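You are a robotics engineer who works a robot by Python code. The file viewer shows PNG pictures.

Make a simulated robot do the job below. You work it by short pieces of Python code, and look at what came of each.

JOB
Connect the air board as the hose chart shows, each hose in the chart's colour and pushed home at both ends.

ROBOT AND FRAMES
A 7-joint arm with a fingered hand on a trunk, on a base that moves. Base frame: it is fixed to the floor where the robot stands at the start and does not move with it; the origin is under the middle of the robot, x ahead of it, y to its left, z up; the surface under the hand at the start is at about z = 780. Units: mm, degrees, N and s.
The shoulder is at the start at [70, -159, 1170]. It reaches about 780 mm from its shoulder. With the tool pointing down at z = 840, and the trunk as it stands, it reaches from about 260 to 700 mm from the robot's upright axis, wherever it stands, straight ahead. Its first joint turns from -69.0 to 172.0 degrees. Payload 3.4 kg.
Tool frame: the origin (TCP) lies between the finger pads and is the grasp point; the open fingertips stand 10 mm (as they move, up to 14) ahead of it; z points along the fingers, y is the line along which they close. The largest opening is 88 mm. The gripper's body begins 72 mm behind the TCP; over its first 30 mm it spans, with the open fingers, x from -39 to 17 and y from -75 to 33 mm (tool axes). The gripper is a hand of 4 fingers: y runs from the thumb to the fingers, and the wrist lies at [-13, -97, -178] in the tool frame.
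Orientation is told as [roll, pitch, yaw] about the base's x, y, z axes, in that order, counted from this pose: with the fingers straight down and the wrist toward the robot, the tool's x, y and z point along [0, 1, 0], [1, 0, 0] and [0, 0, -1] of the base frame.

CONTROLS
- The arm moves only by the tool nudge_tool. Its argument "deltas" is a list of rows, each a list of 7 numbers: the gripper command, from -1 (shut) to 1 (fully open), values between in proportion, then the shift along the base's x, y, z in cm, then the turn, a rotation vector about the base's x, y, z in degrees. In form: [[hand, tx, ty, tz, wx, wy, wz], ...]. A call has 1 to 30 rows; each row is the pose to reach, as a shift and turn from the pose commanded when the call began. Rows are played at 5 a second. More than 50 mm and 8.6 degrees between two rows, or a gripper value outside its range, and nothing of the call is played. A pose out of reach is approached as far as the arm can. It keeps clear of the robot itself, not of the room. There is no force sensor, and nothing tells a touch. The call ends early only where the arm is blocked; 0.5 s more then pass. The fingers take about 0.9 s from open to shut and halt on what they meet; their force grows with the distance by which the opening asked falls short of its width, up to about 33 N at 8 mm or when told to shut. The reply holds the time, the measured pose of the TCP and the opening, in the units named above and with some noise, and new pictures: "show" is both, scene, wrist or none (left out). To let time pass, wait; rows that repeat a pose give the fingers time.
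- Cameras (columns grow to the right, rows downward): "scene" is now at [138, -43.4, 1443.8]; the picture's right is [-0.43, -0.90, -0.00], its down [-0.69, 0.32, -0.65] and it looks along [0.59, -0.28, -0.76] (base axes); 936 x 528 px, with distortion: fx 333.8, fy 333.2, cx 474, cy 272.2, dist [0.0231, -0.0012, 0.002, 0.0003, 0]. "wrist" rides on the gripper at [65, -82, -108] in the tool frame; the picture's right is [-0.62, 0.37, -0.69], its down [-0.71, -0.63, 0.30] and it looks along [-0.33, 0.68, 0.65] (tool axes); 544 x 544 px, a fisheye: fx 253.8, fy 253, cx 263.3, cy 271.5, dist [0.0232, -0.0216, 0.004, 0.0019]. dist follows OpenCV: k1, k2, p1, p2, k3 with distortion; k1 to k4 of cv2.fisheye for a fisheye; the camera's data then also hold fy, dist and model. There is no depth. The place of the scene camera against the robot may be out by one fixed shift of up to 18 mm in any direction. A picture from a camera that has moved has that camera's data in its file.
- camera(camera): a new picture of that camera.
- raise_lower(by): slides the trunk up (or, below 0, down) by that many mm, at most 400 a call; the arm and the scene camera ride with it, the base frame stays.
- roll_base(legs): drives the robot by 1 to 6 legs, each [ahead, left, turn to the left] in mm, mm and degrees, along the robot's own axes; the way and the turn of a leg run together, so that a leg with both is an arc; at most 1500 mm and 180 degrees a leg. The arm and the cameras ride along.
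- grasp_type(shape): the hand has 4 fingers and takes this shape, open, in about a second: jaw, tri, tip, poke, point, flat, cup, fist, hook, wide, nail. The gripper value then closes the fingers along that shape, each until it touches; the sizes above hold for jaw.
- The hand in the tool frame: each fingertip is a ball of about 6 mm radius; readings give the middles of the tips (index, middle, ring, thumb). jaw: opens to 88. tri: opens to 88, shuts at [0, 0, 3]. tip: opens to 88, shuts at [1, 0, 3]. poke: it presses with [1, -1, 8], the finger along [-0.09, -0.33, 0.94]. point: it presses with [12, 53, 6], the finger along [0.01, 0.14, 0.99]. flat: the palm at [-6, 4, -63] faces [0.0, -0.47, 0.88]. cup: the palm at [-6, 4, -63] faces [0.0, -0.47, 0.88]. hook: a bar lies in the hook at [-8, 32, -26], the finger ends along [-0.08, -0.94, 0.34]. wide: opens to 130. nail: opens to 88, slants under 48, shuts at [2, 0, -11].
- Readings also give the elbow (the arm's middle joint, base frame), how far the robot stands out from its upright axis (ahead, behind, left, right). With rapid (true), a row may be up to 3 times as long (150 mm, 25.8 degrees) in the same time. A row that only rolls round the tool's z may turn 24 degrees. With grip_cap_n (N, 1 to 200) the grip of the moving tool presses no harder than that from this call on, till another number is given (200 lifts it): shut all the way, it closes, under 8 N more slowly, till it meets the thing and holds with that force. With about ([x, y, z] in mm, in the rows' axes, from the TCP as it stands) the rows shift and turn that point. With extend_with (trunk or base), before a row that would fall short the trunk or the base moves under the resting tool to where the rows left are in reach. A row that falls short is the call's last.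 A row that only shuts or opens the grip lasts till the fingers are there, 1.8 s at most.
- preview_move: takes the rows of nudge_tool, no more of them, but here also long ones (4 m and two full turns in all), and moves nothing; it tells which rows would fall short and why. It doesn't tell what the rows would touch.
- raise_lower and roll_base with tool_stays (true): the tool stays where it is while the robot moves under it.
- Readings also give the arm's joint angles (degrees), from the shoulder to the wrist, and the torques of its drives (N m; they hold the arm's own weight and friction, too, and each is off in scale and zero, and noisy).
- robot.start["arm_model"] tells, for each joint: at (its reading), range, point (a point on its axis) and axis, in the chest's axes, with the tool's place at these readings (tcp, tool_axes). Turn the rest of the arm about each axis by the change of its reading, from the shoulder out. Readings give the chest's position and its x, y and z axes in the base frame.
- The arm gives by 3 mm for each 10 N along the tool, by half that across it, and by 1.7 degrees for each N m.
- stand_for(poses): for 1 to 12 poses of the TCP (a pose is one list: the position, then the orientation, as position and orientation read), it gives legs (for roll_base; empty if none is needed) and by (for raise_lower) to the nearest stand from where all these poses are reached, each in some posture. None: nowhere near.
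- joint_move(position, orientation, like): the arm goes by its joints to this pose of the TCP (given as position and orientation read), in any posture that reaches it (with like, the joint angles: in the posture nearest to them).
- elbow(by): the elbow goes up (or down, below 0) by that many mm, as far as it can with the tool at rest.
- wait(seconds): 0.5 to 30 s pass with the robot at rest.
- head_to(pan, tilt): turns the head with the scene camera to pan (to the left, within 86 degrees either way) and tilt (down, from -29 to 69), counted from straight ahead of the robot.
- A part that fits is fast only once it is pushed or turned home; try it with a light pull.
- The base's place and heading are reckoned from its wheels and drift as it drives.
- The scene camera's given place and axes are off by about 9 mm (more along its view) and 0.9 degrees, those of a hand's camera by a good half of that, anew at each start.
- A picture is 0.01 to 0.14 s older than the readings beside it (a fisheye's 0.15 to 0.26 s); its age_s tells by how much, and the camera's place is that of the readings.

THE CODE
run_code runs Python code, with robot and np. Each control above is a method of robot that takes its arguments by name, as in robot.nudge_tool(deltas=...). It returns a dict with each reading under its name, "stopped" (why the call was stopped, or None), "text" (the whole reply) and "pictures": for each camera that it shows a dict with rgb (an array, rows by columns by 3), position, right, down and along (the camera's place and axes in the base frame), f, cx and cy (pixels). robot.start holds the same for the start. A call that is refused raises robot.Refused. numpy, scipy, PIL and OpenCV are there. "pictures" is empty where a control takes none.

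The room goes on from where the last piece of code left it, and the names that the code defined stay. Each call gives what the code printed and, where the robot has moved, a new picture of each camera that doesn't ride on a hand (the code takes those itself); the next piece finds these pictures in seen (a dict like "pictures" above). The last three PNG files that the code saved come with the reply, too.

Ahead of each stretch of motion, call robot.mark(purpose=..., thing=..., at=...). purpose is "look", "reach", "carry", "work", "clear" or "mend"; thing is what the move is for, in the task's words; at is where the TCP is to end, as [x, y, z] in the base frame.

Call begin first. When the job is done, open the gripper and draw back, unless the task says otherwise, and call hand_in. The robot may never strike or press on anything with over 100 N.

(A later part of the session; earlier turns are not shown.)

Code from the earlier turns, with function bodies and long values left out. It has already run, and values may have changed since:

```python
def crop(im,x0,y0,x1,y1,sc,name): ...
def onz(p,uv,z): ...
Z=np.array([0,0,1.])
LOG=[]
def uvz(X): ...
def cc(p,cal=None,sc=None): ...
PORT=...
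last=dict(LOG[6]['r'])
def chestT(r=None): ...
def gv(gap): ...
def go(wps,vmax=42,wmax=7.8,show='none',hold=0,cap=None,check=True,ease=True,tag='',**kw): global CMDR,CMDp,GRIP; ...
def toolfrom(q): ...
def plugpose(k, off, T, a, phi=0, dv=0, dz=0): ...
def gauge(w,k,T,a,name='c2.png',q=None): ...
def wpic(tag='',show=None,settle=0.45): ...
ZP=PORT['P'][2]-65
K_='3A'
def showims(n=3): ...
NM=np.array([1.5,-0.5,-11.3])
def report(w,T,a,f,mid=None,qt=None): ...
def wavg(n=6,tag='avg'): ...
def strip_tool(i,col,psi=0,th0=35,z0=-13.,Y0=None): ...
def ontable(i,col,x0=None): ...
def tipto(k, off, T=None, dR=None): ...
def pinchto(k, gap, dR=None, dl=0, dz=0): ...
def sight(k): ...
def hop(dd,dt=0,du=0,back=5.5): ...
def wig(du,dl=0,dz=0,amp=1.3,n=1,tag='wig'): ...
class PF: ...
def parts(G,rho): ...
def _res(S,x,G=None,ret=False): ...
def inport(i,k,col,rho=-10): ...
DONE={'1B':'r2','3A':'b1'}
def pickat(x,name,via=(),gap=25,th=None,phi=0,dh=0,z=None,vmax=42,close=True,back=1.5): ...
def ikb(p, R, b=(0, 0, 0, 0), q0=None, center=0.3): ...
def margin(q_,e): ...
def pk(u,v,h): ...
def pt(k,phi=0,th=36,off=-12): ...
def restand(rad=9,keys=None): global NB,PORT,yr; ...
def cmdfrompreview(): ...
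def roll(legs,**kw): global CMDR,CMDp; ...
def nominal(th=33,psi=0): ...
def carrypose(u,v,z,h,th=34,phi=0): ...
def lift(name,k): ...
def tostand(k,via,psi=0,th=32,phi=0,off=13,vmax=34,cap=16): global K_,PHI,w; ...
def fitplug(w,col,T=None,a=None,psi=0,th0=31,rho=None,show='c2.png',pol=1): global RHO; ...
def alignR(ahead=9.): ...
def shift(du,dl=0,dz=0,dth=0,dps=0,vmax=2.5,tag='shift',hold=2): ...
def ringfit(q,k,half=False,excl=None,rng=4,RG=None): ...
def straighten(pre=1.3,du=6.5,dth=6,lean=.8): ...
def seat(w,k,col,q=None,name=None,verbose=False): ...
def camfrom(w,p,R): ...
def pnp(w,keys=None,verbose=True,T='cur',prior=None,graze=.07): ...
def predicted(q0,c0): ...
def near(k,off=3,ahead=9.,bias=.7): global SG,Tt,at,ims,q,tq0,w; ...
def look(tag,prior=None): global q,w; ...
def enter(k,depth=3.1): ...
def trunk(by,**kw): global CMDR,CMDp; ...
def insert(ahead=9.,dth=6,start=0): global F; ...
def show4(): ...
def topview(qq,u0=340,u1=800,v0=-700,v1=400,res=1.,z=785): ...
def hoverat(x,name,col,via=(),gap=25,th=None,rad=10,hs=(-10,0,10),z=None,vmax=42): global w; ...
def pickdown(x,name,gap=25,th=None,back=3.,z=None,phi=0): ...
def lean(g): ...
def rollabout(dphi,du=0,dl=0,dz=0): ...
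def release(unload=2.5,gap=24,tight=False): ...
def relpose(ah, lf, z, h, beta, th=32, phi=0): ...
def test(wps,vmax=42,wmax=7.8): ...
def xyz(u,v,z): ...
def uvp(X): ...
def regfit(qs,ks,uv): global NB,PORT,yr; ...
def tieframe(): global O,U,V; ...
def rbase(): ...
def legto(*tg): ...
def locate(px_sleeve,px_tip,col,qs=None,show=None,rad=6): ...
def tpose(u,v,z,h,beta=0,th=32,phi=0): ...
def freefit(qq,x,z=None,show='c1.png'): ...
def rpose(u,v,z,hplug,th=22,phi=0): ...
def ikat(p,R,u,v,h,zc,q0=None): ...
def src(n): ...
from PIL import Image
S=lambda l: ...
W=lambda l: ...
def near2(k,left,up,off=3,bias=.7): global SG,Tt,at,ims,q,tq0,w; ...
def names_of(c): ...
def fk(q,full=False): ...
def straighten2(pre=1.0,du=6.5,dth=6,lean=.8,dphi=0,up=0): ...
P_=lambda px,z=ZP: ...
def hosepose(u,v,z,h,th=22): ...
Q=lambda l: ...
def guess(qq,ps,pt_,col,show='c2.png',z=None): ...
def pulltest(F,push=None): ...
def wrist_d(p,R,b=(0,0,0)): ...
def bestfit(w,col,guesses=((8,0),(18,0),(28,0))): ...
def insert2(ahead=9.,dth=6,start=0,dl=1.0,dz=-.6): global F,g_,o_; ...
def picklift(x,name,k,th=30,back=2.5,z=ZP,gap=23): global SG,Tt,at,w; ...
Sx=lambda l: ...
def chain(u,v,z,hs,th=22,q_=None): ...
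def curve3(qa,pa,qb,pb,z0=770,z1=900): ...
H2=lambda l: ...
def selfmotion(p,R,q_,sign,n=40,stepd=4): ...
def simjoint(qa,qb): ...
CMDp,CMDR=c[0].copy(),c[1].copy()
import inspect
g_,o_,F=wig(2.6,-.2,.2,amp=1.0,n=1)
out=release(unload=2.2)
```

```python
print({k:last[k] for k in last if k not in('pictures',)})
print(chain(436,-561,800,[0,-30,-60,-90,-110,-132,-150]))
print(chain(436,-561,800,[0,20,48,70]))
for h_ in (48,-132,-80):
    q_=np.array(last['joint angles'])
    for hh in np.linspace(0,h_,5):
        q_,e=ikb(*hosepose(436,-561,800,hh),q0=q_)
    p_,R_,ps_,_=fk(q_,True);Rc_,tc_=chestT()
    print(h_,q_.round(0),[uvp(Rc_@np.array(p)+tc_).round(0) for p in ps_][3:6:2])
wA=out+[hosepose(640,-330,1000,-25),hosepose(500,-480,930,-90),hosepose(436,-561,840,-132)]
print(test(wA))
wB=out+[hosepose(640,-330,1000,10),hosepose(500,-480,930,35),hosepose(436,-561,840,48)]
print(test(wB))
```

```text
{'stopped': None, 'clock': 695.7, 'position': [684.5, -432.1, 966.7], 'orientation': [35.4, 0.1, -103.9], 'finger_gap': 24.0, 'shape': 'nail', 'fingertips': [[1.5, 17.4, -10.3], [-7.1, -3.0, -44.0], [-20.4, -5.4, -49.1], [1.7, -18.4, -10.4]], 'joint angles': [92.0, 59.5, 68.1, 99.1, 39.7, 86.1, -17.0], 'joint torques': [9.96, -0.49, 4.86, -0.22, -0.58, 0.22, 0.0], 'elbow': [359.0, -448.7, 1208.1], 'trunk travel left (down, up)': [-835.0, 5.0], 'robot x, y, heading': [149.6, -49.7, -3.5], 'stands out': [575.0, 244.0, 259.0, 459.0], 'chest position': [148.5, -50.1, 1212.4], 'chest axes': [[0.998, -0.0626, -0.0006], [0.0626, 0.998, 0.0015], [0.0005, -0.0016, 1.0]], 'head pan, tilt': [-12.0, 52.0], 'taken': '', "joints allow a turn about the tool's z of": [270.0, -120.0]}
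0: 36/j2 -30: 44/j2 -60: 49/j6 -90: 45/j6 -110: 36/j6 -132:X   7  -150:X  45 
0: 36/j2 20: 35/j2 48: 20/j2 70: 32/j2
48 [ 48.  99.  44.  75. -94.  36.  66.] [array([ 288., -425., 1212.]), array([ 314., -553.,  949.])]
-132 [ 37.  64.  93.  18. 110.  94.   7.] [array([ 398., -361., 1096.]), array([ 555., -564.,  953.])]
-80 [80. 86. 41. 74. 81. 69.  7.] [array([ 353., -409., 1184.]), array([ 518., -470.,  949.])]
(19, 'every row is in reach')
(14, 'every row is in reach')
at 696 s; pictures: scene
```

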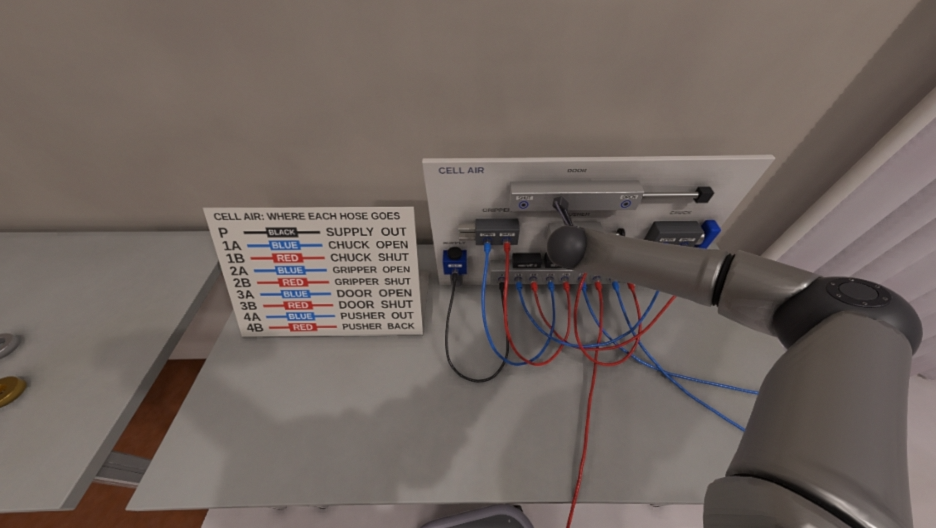

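```python
wps=out+[hosepose(650,-320,1005,-22),hosepose(510,-470,930,-82),hosepose(442,-548,838,-116)+(gv(18),)]
print(test(wps))
robot.mark(purpose='reach',thing='blue hose from 4A',at=list(hosepose(436,-561,787,-116)[0]))
go(wps,hold=2)
w=wpic('hover b2 hose',settle=.1)
qq=camfrom(w,.5*(CMDp+toolfrom(cc(w))[0]),toolfrom(cc(w))[1])
print(last['joint angles'],uvp(np.array(last['elbow'])),uvp(np.array(last['position'])))
crop(w['rgb'],0,0,544,544,2,'c1.png')
```

```text
(17, 'every row is in reach')
[76.0, 81.7, 50.4, 57.0, 106.5, 85.3, 14.8] [ 372.2 -400.9 1179.7] [ 438.6 -551.2  828.1]
at 700 s; pictures: scene, c1.png
```

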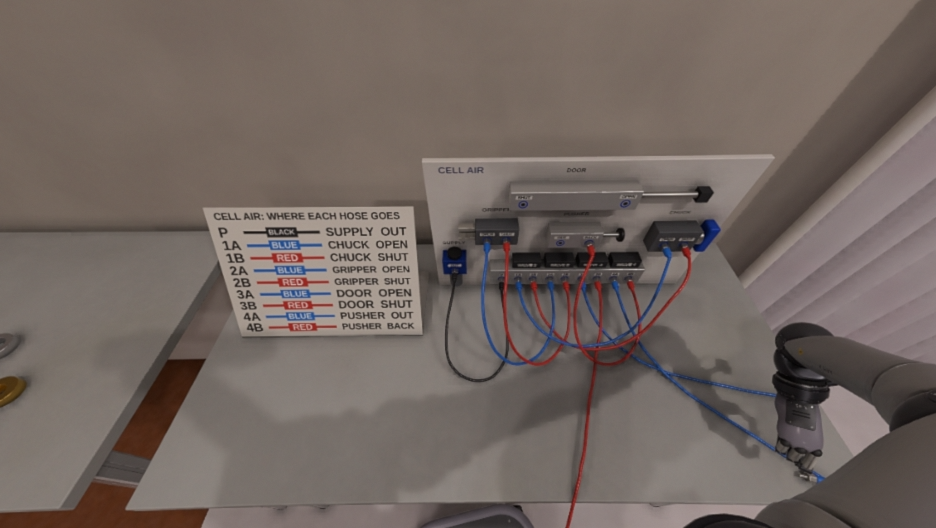

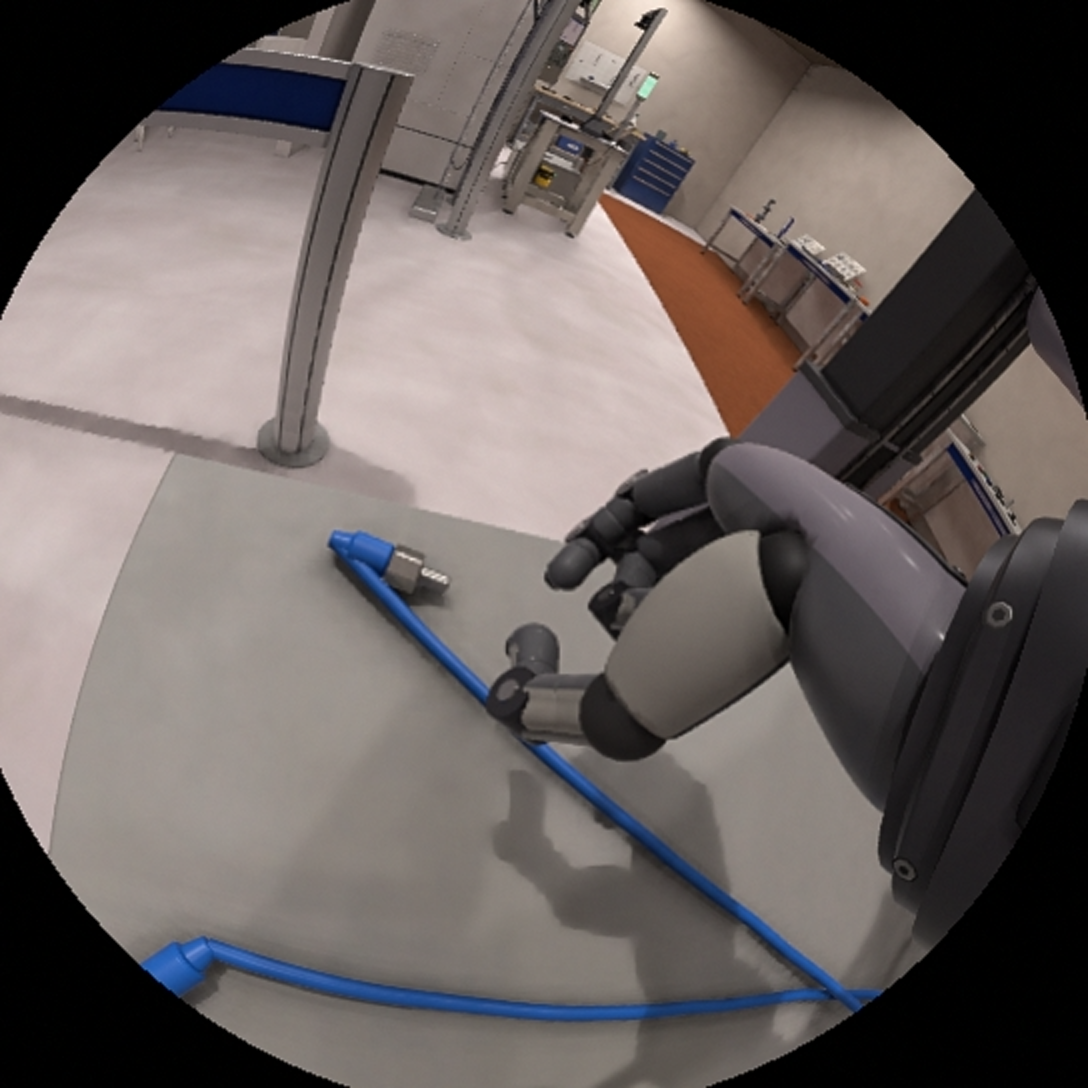

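```python
pts=np.array([[336,544],[380,590],[420,632],[470,682],[560,768],[650,842],[750,921],[850,1002]])/2-.25
print(uvp(onz(qq,pts,785.2)).round(1))
print(uvp(onz(qq,np.array([[372,552],[448,585]])/2,ZP)).round(1))
print('b1',uvp(onz(qq,np.array([[205,945],[300,978],[450,1003],[600,1013],[800,997]])/2,785.2)).round(1))
print(NM)
```

```text
[[ 396.2 -610.7  785.2]
 [ 412.3 -591.1  785.2]
 [ 426.5 -574.6  785.2]
 [ 443.1 -555.2  785.2]
 [ 473.  -521.2  785.2]
 [ 502.8 -484.8  785.2]
 [ 545.3 -436.   785.2]
 [ 612.9 -366.3  785.2]]
[[ 398.6 -596.3  788.4]
 [ 406.3 -565.6  788.4]]
b1 [[ 541.6 -634.6  785.2]
 [ 547.4 -607.   785.2]
 [ 554.6 -562.8  785.2]
 [ 566.2 -511.5  785.2]
 [ 593.4 -406.7  785.2]]
[  1.5  -0.5 -11.3]
at 700 s; pictures: none, as the robot has not moved
```

```python
pg,Rg=hosepose(435.5,-564.1,787.2,-118)
print(test([(pg+12*Z,Rg),(pg,Rg)]))
go([(pg+12*Z,Rg,gv(16))],vmax=20);go([(pg,Rg)],vmax=7,hold=1);print('lag',uvz(np.array(last['position'])-CMDp))
go([(pg,Rg,-1)],hold=2,cap=5);print('gripped',last['finger_gap'],last['fingertips'][0],last['fingertips'][3])
w1=wpic('hose grip',settle=0)
if last['finger_gap']>1.5:
    robot.mark(purpose='carry',thing='blue hose from 4A',at=list(hosepose(445,-530,790,-110)[0]))
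    go([(pg+16*Z,Rg)],vmax=8,ease=False);print('fg',last['finger_gap'])
    go([hosepose(462,-592,852,-104)],vmax=18,hold=2);print('fg',last['finger_gap'])
w=wpic('hose lifted',settle=.3)
Image.fromarray(np.hstack([w1['rgb'],w['rgb']])).resize((1400,700),Image.LANCZOS).save('c1.png')
```

```text
(2, 'every row is in reach')
lag [-1.3 -0.1  0.3]
gripped 1.0 [2.8, 4.3, -8.9] [1.5, -10.5, -11.3]
at 703 s; pictures: scene, c1.png
```

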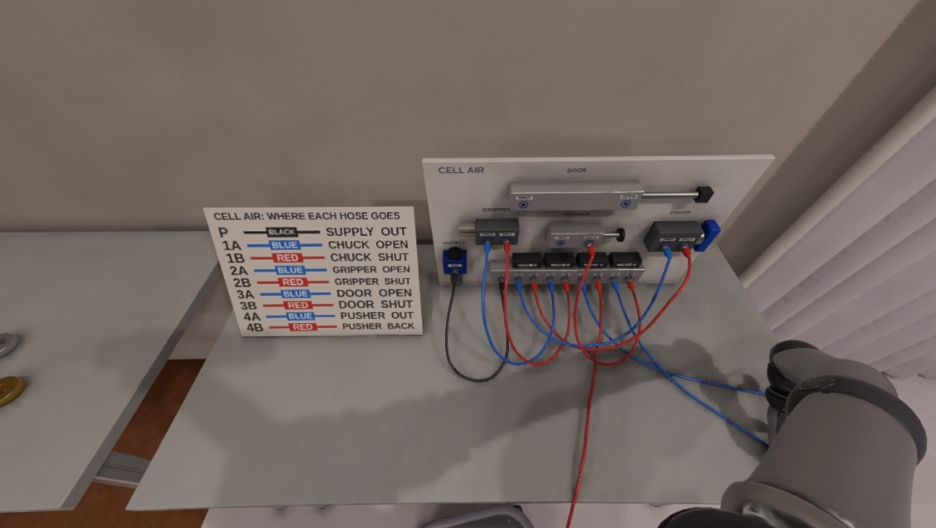

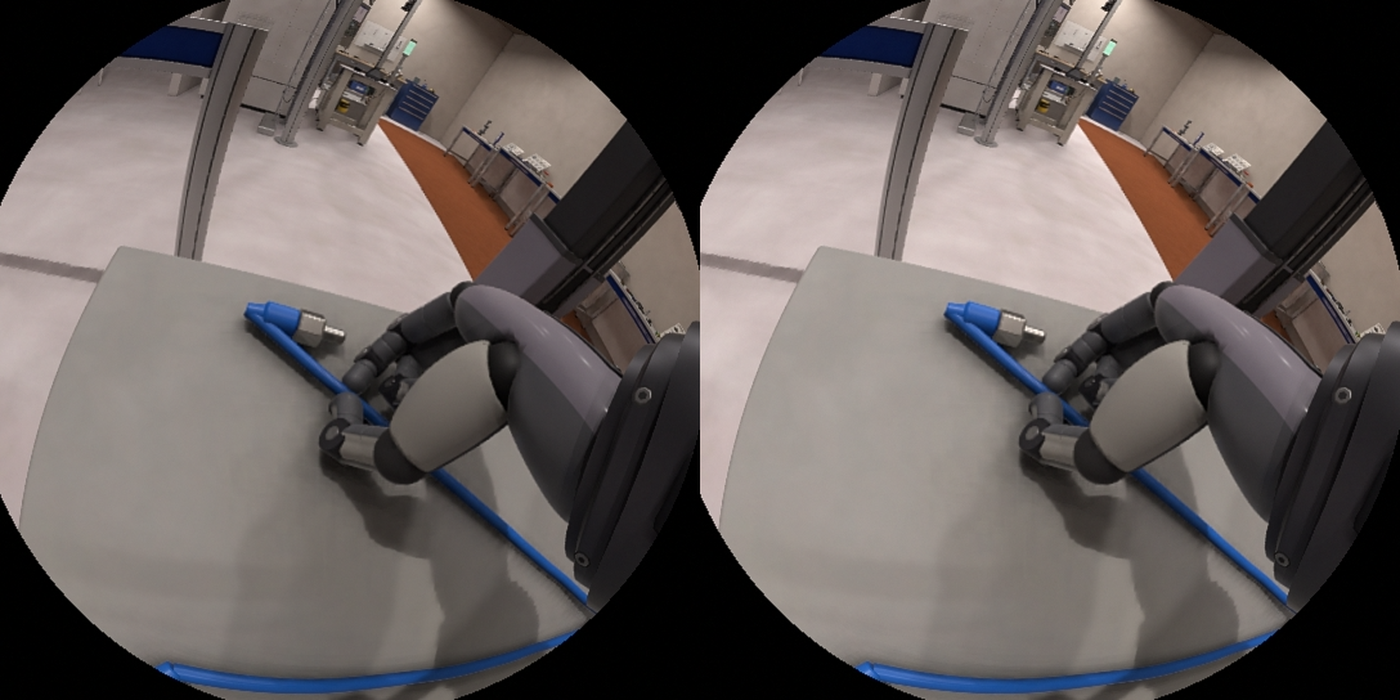

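```python
crop(w['rgb'],215,255,335,375,8,'c1.png')
print([ (i,p.get('tag')) for i,p in enumerate(LOG) if 'hose' in str(p.get('tag'))])
print(LOG[-1].keys())
for i,p in enumerate(LOG):
    if 'hose' in str(p.get('tag')):
        r_=p.get('r') or p.get('last') or {}
        print(i,p.get('tag'),{k:(r_.get(k) if r_ else p.get(k)) for k in ('finger_gap','fingertips')})
```

```text
[(79, 'grip blue hose for 3A, first plug'), (112, 'grip red hose for 2B, first plug'), (120, 'grip black hose for P, first plug'), (128, 'grip black hose, second plug'), (137, 'grip blue hose for 4A, first plug'), (145, 'grip blue hose for 2A, first plug'), (154, 'hover red hose for 3B, first plug'), (155, 'grip red hose for 3B'), (175, 'hover red hose on the floor'), (176, 'grip red hose on the floor'), (210, 'hover blue hose for 1A, first plug'), (211, 'grip blue hose for 1A'), (224, 'hover blue hose for 1A, its other plug'), (225, 'grip blue hose for 1A, its other plug'), (247, 'over hose'), (248, 'hose lifted'), (253, 'grip blue hose from 1A, plug for CHUCK OPEN'), (263, 'hover blue hose from 2A, plug for GRIPPER OPEN'), (264, 'grip blue hose from 2A, plug for GRIPPER OPEN'), (274, 'hover red hose from 1B, plug for CHUCK SHUT'), (275, 'grip red hose from 1B, plug for CHUCK SHUT'), (293, 'hover red hose from 2B, plug for GRIPPER SHUT'), (294, 'grip red hose from 2B, plug for GRIPPER SHUT'), (316, 'grip red hose from 4B, plug for PUSHER BACK'), (325, 'hover b2 hose'), (326, 'hose grip'), (327, 'hose lifted')]
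dict_keys(['position', 'right', 'down', 'along', 'f', 'cx', 'cy', 'fy', 'dist', 'model', 'age_s', 'rgb', 'cam', 'tag', 'stand', 'r', 'id'])
79 grip blue hose for 3A, first plug {'finger_gap': 16.0, 'fingertips': [[0.5, 10.2, 1.9], [-5.8, -2.7, -49.3], [-21.0, -4.6, -55.6], [1.5, -7.7, 0.3]]}
112 grip red hose for 2B, first plug {'finger_gap': 7.8, 'fingertips': [[2.2, 6.7, -10.4], [-7.2, -2.6, -47.5], [-21.0, -5.1, -52.0], [3.1, -13.7, -12.3]]}
120 grip black hose for P, first plug {'finger_gap': 7.3, 'fingertips': [[3.2, 7.6, -9.8], [-7.3, -3.4, -48.0], [-21.0, -6.3, -51.6], [2.4, -12.7, -12.1]]}
128 grip black hose, second plug {'finger_gap': 6.8, 'fingertips': [[2.5, 6.7, -10.0], [-7.2, -3.2, -46.5], [-21.3, -6.3, -51.9], [2.8, -14.4, -12.3]]}
137 grip blue hose for 4A, first plug {'finger_gap': 8.1, 'fingertips': [[3.1, 8.2, -10.8], [-6.7, -3.3, -46.5], [-20.9, -5.8, -51.4], [1.5, -13.1, -12.0]]}
145 grip blue hose for 2A, first plug {'finger_gap': 7.6, 'fingertips': [[3.1, 7.8, -10.1], [-7.1, -3.4, -46.8], [-20.6, -4.4, -51.6], [2.1, -13.1, -11.7]]}
154 hover red hose for 3B, first plug {'finger_gap': 24.8, 'fingertips': [[2.1, 18.3, -10.0], [-7.0, -2.9, -38.6], [-20.6, -5.7, -46.4], [2.0, -19.6, -11.4]]}
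155 grip red hose for 3B {'finger_gap': 7.5, 'fingertips': [[2.9, 7.8, -10.1], [-7.2, -3.1, -48.4], [-21.5, -6.0, -52.4], [2.1, -12.9, -12.1]]}
175 hover red hose on the floor {'finger_gap': 24.3, 'fingertips': [[1.7, 17.7, -10.1], [-8.4, -3.0, -38.7], [-21.3, -5.9, -46.9], [0.8, -18.8, -10.9]]}
176 grip red hose on the floor {'finger_gap': 8.1, 'fingertips': [[3.3, 8.6, -10.9], [-7.0, -3.0, -47.1], [-21.5, -5.2, -52.1], [1.8, -13.2, -12.1]]}
210 hover blue hose for 1A, first plug {'finger_gap': 25.4, 'fingertips': [[0.7, 18.6, -11.2], [-7.0, -3.5, -39.4], [-20.8, -5.4, -47.6], [0.9, -20.2, -11.6]]}
211 grip blue hose for 1A {'finger_gap': 8.0, 'fingertips': [[3.1, 8.3, -10.9], [-6.5, -2.1, -44.9], [-21.6, -5.6, -51.0], [1.1, -13.3, -11.5]]}
224 hover blue hose for 1A, its other plug {'finger_gap': 23.3, 'fingertips': [[1.7, 17.7, -10.0], [-6.7, -2.9, -39.9], [-21.2, -6.8, -47.5], [1.0, -20.1, -11.4]]}
225 grip blue hose for 1A, its other plug {'finger_gap': 10.9, 'fingertips': [[3.4, 9.3, -11.3], [-7.1, -3.6, -42.2], [-20.3, -6.3, -48.6], [2.6, -13.2, -13.7]]}
247 over hose {'finger_gap': 15.4, 'fingertips': [[1.5, 14.0, -9.6], [-6.6, -3.4, -38.5], [-20.8, -6.0, -46.7], [2.6, -15.2, -10.8]]}
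248 hose lifted {'finger_gap': 0.7, 'fingertips': [[2.8, 4.7, -10.2], [-7.0, -2.4, -44.6], [-20.7, -4.6, -52.4], [1.7, -9.9, -11.3]]}
253 grip blue hose from 1A, plug for CHUCK OPEN {'finger_gap': 10.3, 'fingertips': [[3.0, 8.7, -11.0], [-6.6, -2.7, -42.0], [-21.7, -5.4, -49.3], [2.3, -12.4, -12.2]]}
263 hover blue hose from 2A, plug for GRIPPER OPEN {'finger_gap': 24.5, 'fingertips': [[2.3, 18.0, -11.4], [-8.1, -3.3, -39.5], [-20.9, -6.3, -48.0], [1.8, -19.4, -11.8]]}
264 grip blue hose from 2A, plug for GRIPPER OPEN {'finger_gap': 8.3, 'fingertips': [[2.9, 7.8, -11.1], [-7.5, -3.5, -42.8], [-20.9, -5.0, -49.5], [1.7, -13.1, -12.4]]}
274 hover red hose from 1B, plug for CHUCK SHUT {'finger_gap': 21.0, 'fingertips': [[2.3, 16.9, -10.2], [-7.0, -2.6, -39.0], [-20.7, -5.5, -46.7], [0.7, -17.3, -11.5]]}
275 grip red hose from 1B, plug for CHUCK SHUT {'finger_gap': 8.0, 'fingertips': [[2.7, 8.7, -9.9], [-6.2, -2.7, -45.2], [-21.3, -5.4, -51.2], [1.3, -14.1, -11.2]]}
293 hover red hose from 2B, plug for GRIPPER SHUT {'finger_gap': 23.6, 'fingertips': [[2.4, 17.6, -10.1], [-7.0, -3.0, -39.8], [-21.4, -5.6, -47.0], [1.9, -18.1, -12.7]]}
294 grip red hose from 2B, plug for GRIPPER SHUT {'finger_gap': 7.3, 'fingertips': [[3.4, 7.2, -9.9], [-6.2, -3.0, -47.7], [-21.2, -5.7, -51.9], [1.7, -13.0, -12.0]]}
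316 grip red hose from 4B, plug for PUSHER BACK {'finger_gap': 9.1, 'fingertips': [[2.4, 8.8, -11.0], [-6.7, -3.2, -46.6], [-21.0, -6.1, -50.8], [2.3, -12.3, -12.0]]}
325 hover b2 hose {'finger_gap': 17.8, 'fingertips': [[2.1, 14.7, -9.3], [-6.7, -3.2, -39.3], [-20.7, -5.9, -47.2], [2.1, -15.8, -12.3]]}
326 hose grip {'finger_gap': 1.0, 'fingertips': [[2.8, 4.3, -8.9], [-6.7, -3.2, -39.3], [-20.7, -5.9, -47.2], [1.5, -10.5, -11.3]]}
327 hose lifted {'finger_gap': 1.0, 'fingertips': [[2.8, 4.3, -8.9], [-6.7, -3.2, -39.3], [-20.7, -5.9, -47.2], [1.5, -10.5, -11.3]]}
at 703 s; pictures: c1.png
```

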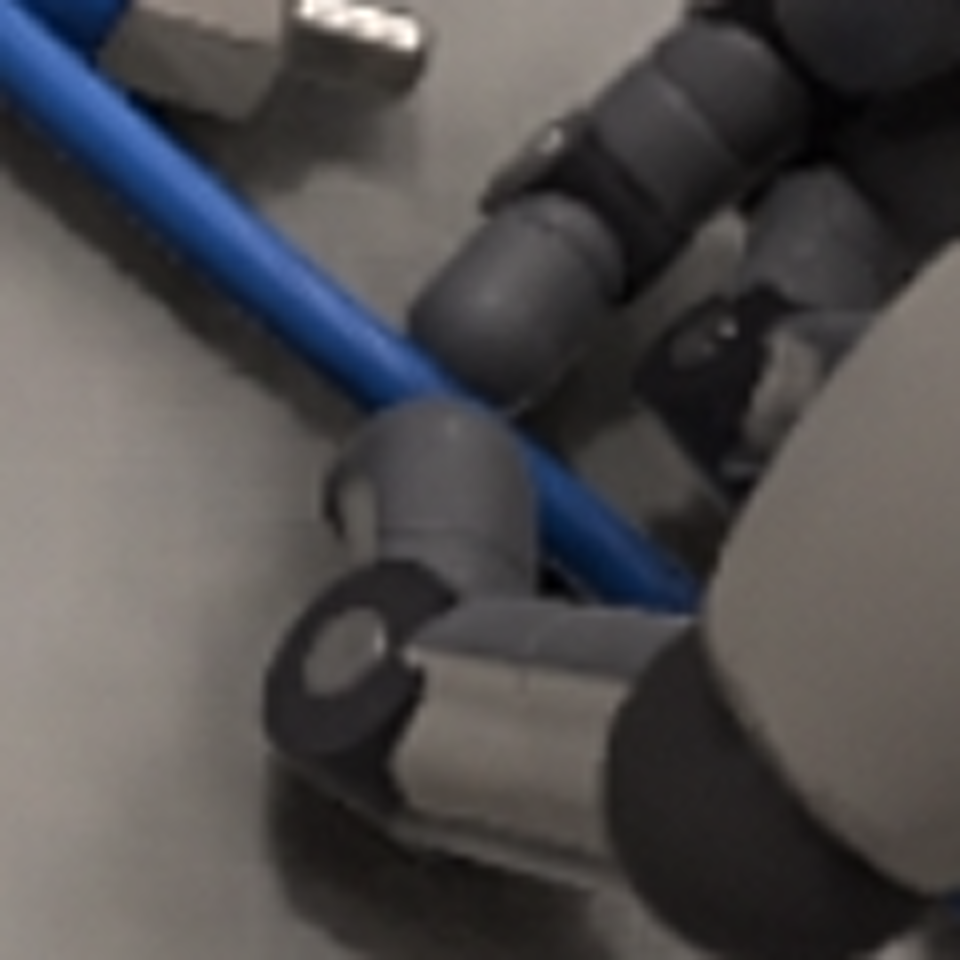

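```python
robot.mark(purpose='carry',thing='blue hose from 4A',at=list(hosepose(445,-530,790,-110)[0]))
go([(pg+16*Z,Rg)],vmax=8,ease=False);print('fg',last['finger_gap'])
go([hosepose(462,-592,852,-104)],vmax=18,hold=2);print('fg',last['finger_gap'])
w=wpic('hose lifted',settle=.3)
crop(w['rgb'],0,0,544,544,2,'c1.png')
```

```text
fg 0.6
fg 0.0
at 706 s; pictures: scene, c1.png
```

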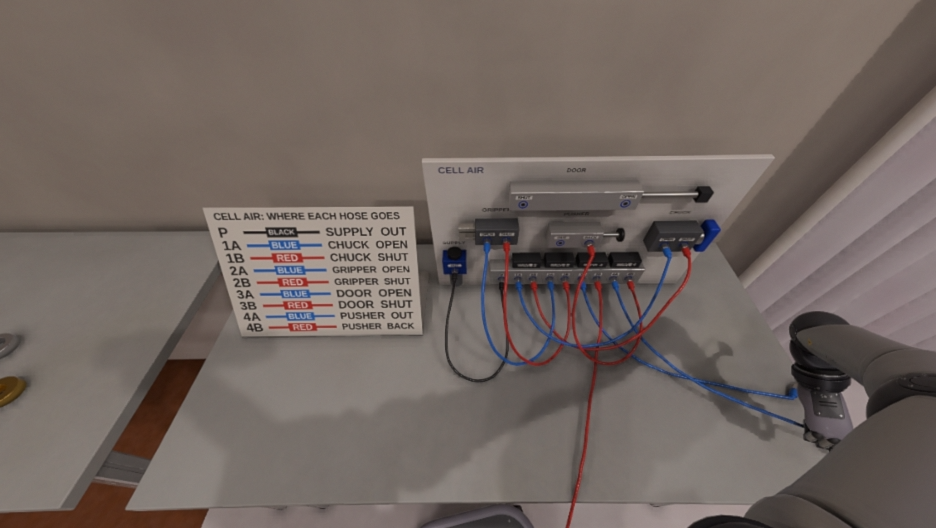

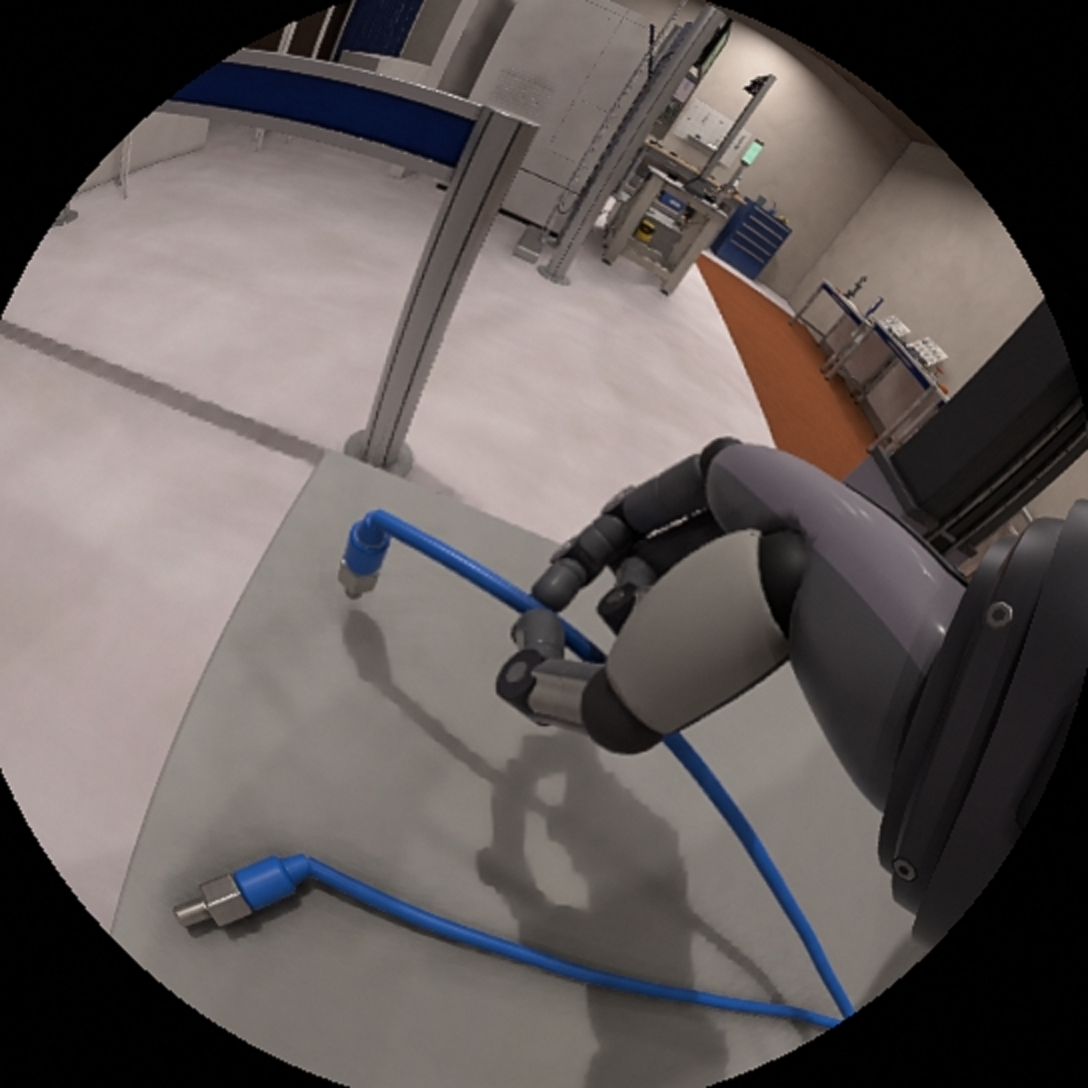

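```python
go([hosepose(459,-578,836,-104),hosepose(452,-550,808,-104),hosepose(447,-533,790,-104)],vmax=12,hold=1)
w1=wpic('laid',settle=0)
robot.mark(purpose='clear',thing='blue hose from 4A',at=list(CMDp+30*Z))
go([(CMDp,CMDR,gv(22))],hold=1)
w=wpic('laid open',settle=.3)
qq=camfrom(w,.5*(CMDp+toolfrom(cc(w))[0]),toolfrom(cc(w))[1])
crop(w['rgb'],0,0,544,544,2,'c1.png')
```

```text
at 712 s; pictures: scene, c1.png
```

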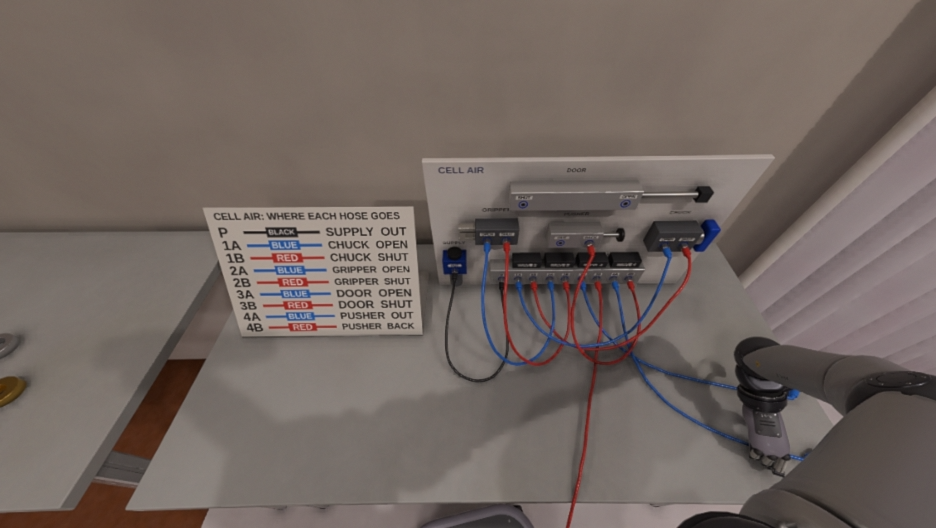

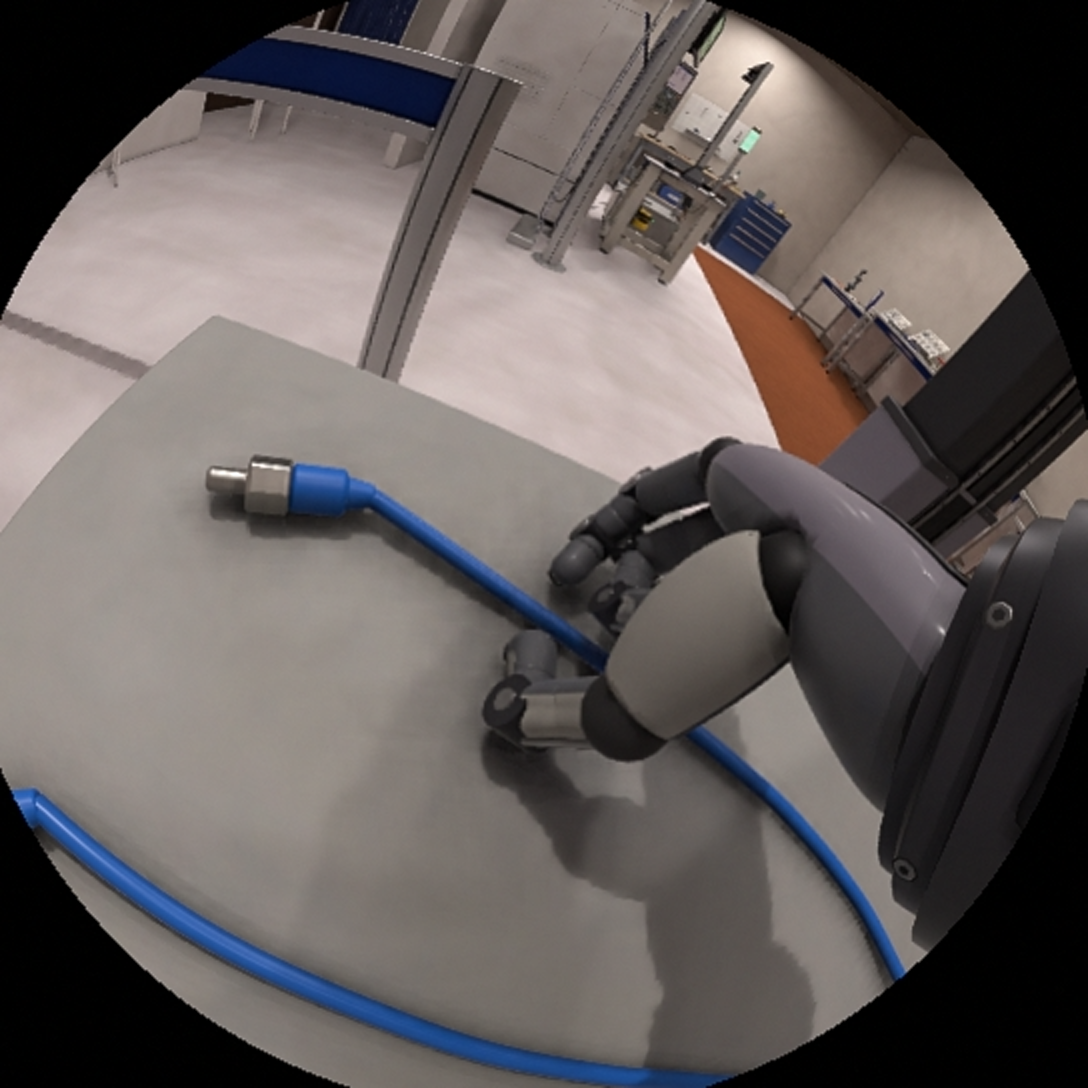

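```python
COL='blue'
x=guess(qq,(160,245),(104,239),'blue')
T_,a_=freefit(qq,x)
```

```text
plug [ 436.7 -607.8  -70.7] 0.35
fit [ 0.1  0.1  1.1  0.3 -0.9 -9. ] cost 4.1 tip [ 445.7 -636.9  786.3] sleeve [ 435.1 -608.8  786.1] heading -69.4 pitch 0.4
at 712 s; pictures: c2.png, c1.png
```

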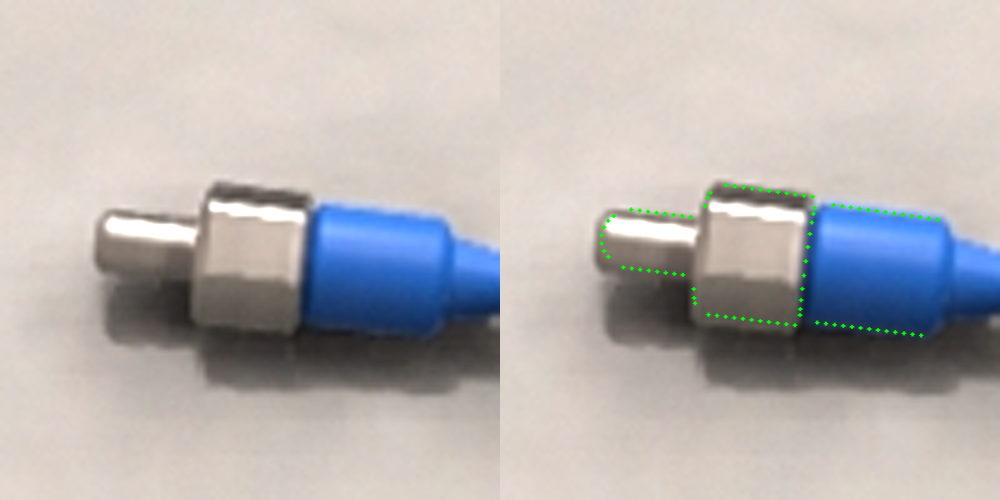

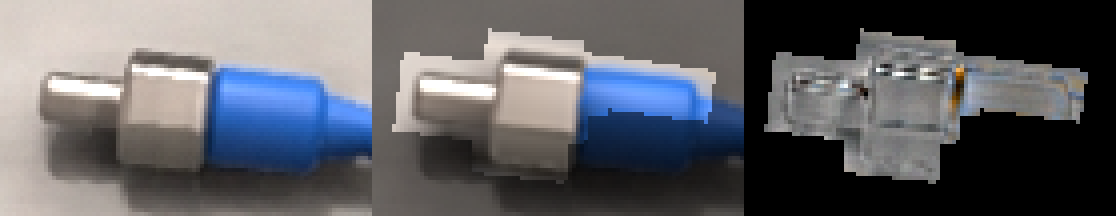

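```python
name='blue hose from 4A, plug for PUSHER OUT'
x=hoverat(np.array([436.2,-608.1,-70.]),name,COL,via=[(CMDp+18*Z,CMDR)],th=29,gap=23,rad=6,hs=(-5,0,5),vmax=25)
qq=camfrom(w,.5*(CMDp+toolfrom(cc(w))[0]),toolfrom(cc(w))[1]);T_,a_=freefit(qq,x)
print(uvz(np.array(last['position'])-CMDp),uvz(toolfrom(cc(w))[0]-CMDp))
```

```text
plug [ 437.1 -607.6  -69.2] 0.35
fit [-0.  -0.  -0.6 -0.1  0.   1.8] cost 3.6 tip [ 447.5 -635.7  788.2] sleeve [ 437.2 -607.5  788.4] heading -69.9 pitch -0.3
[ 0.8 -2.  -1.6] [-1.9 -0.5 -0.3]
at 714 s; pictures: scene, c2.png, c1.png
```

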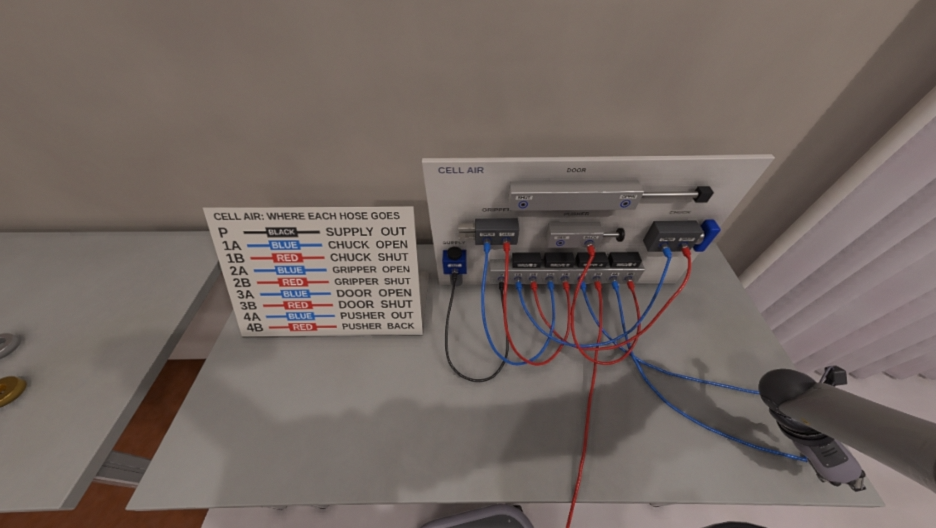

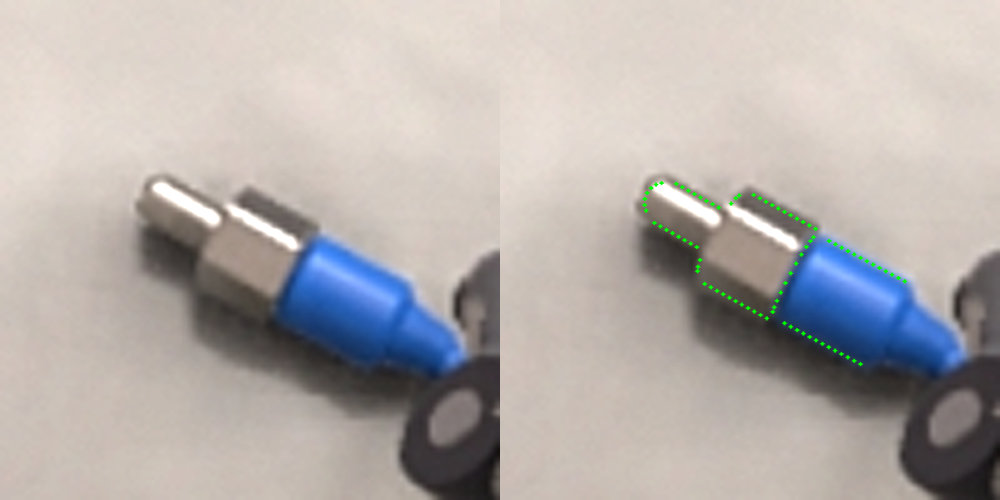

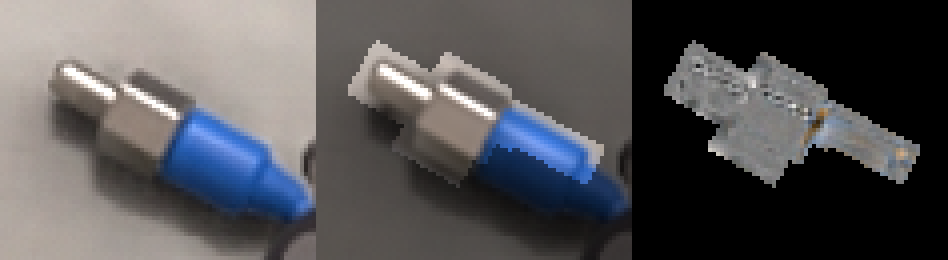

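```python
x=np.array([437.0,-607.6,-69.6])
ok=picklift(x,name,'PO',th=29,back=2.4,z=ZP-.2);print(ok)
```

```text
lag [0.8 0.5 0.5]
gripped 8.4 [2.7, 9.3, -9.9] [1.5, -11.7, -11.3]
lifted fg 7.4
8 0 fit [-0.4  0.4 -3.   3.1 18.2 21.2] cost 4.7 | depth by y 7.4 by z 9.9 -> 3.7 | T [32.3  0.6 -2.7] G [  4.9  -4.6 -16.5] s 31.0 th 26.8 psi 9.5
18 0 fit [-0.2  0.3  2.2 -1.3 -7.4  1.6] cost 3.7 | depth by y -2.3 by z -1.1 -> -2.0 | T [32.1 -4.2  1.6] G [  3.1  -2.1 -12.9] s 32.4 th 26.6 psi -3.6
28 0 fit [-0.3  0.2  1.7 -1.  -7.2  1.9] cost 3.7 | depth by y -1.9 by z -0.7 -> -1.8 | T [32.1 -4.3  1.5] G [  3.1  -2.2 -13. ] s 32.4 th 26.7 psi -3.7
fit [-0.2  0.3  2.2 -1.3 -7.4  1.6] cost 3.7 | depth by y -2.3 by z -1.1 -> -2.0 | T [32.1 -4.2  1.6] G [  3.1  -2.1 -12.9] s 32.4 th 26.6 psi -3.6
True
at 719 s; pictures: scene, c2.png
```

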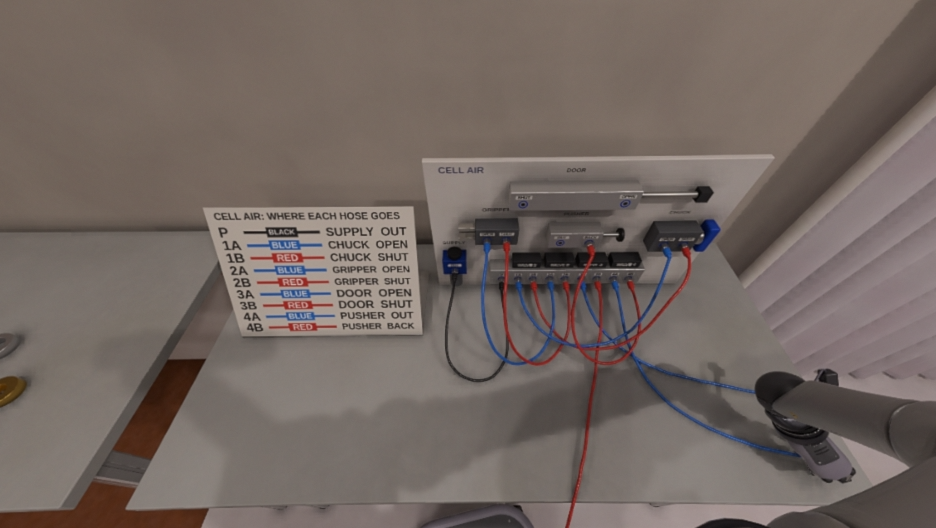

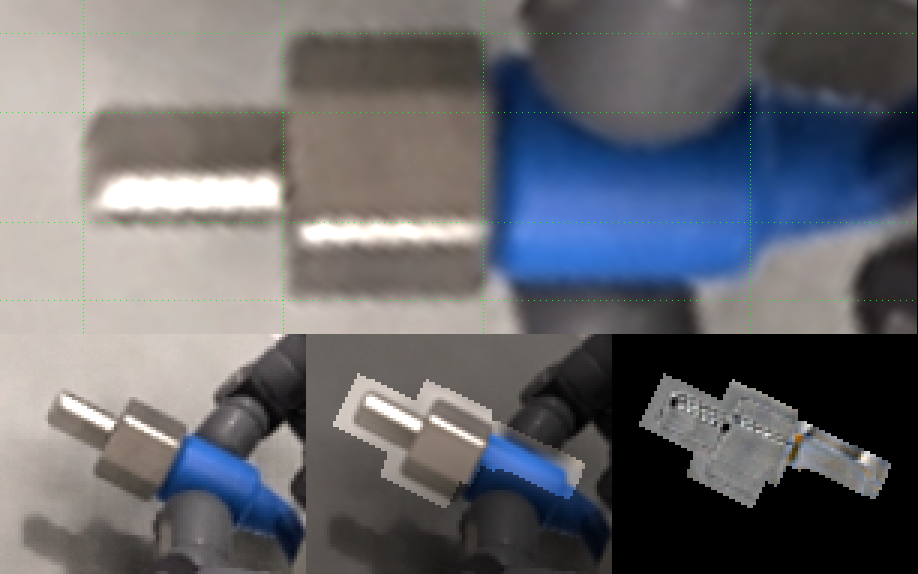

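```python
via=[tpose(455,-560,870,-58,0,th=29),tpose(490,-440,950,-30,0,th=29),tpose(560,-300,995,-8,0,th=29),tpose(660,-200,992,0,0,th=29)]
T0_,a0_=nominal(29,0);p1,R1=plugpose('PO',13,T0_,a0_,0)
print(test(via+[(p1-16*NB,R1),(p1,R1)],vmax=32))
tostand('PO',via,psi=0,th=29,phi=0,cap=15,vmax=32)
Tt,at,SG=bestfit(w,COL,((3,0),(10,0),(18,0),(28,0))); q=gauge(w,K_,Tt,at,name='c1.png')
crop(w['rgb'],0,0,544,544,2,'w0.png')
```

```text
(20, 'every row is in reach')
fg 6.6 [2.7, 9.3, -9.9] [1.8, -11.0, -12.3] lag [-1.1 -1.   0.7]
3 0 fit [-0.7  0.3  5.9  5.3 17.3 15.7] cost 4.9 | depth by y -2.0 by z -0.8 -> -1.8 | T [30.9  2.   2.9] G [  2.8  -2.  -13.1] s 32.7 th 29.7 psi 7.1
10 0 fit [0.1 0.1 2.7 0.8 1.1 3.2] cost 4.3 | depth by y -1.4 by z -0.9 -> -1.5 | T [31.4 -2.1  3.3] G [  2.8  -2.1 -12.8] s 32.7 th 29.4 psi 0.0
18 0 fit [0.2 0.1 3.1 1.1 1.  2.8] cost 4.3 | depth by y -1.8 by z -1.2 -> -1.8 | T [31.4 -2.2  3.3] G [  2.8  -2.  -12.7] s 32.8 th 29.3 psi -0.2
28 0 fit [0.1 0.  2.1 1.  1.9 3.9] cost 4.4 | depth by y -0.7 by z 0.0 -> -1.1 | T [31.3 -2.   3.1] G [  3.   -2.3 -13.1] s 32.6 th 29.8 psi 0.4
fit [0.1 0.1 2.7 0.8 1.1 3.2] cost 4.3 | depth by y -1.4 by z -0.9 -> -1.5 | T [31.4 -2.1  3.3] G [  2.8  -2.1 -12.8] s 32.7 th 29.4 psi 0.0
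pnp 1A 0.93 (-0.2,-0.0) 1B 0.90 (-0.2,0.1) 2A 0.95 (0.2,0.5) 2B 0.91 (0.5,0.2) GS 0.96 (0.6,-0.8) PO 0.93 (0.0,-0.0) PB 0.92 (-0.4,0.2) DO 0.96 (-0.0,-0.2) | d [ 0.62 -1.23 -0.34] [ 0.1   0.15 -0.03]
tip to port PO: before face 14.1, left -1.6, up 0.9; axis left 0.1 deg, up -0.4 deg
at 725 s; pictures: scene, c2.png, c1.png, w0.png
```

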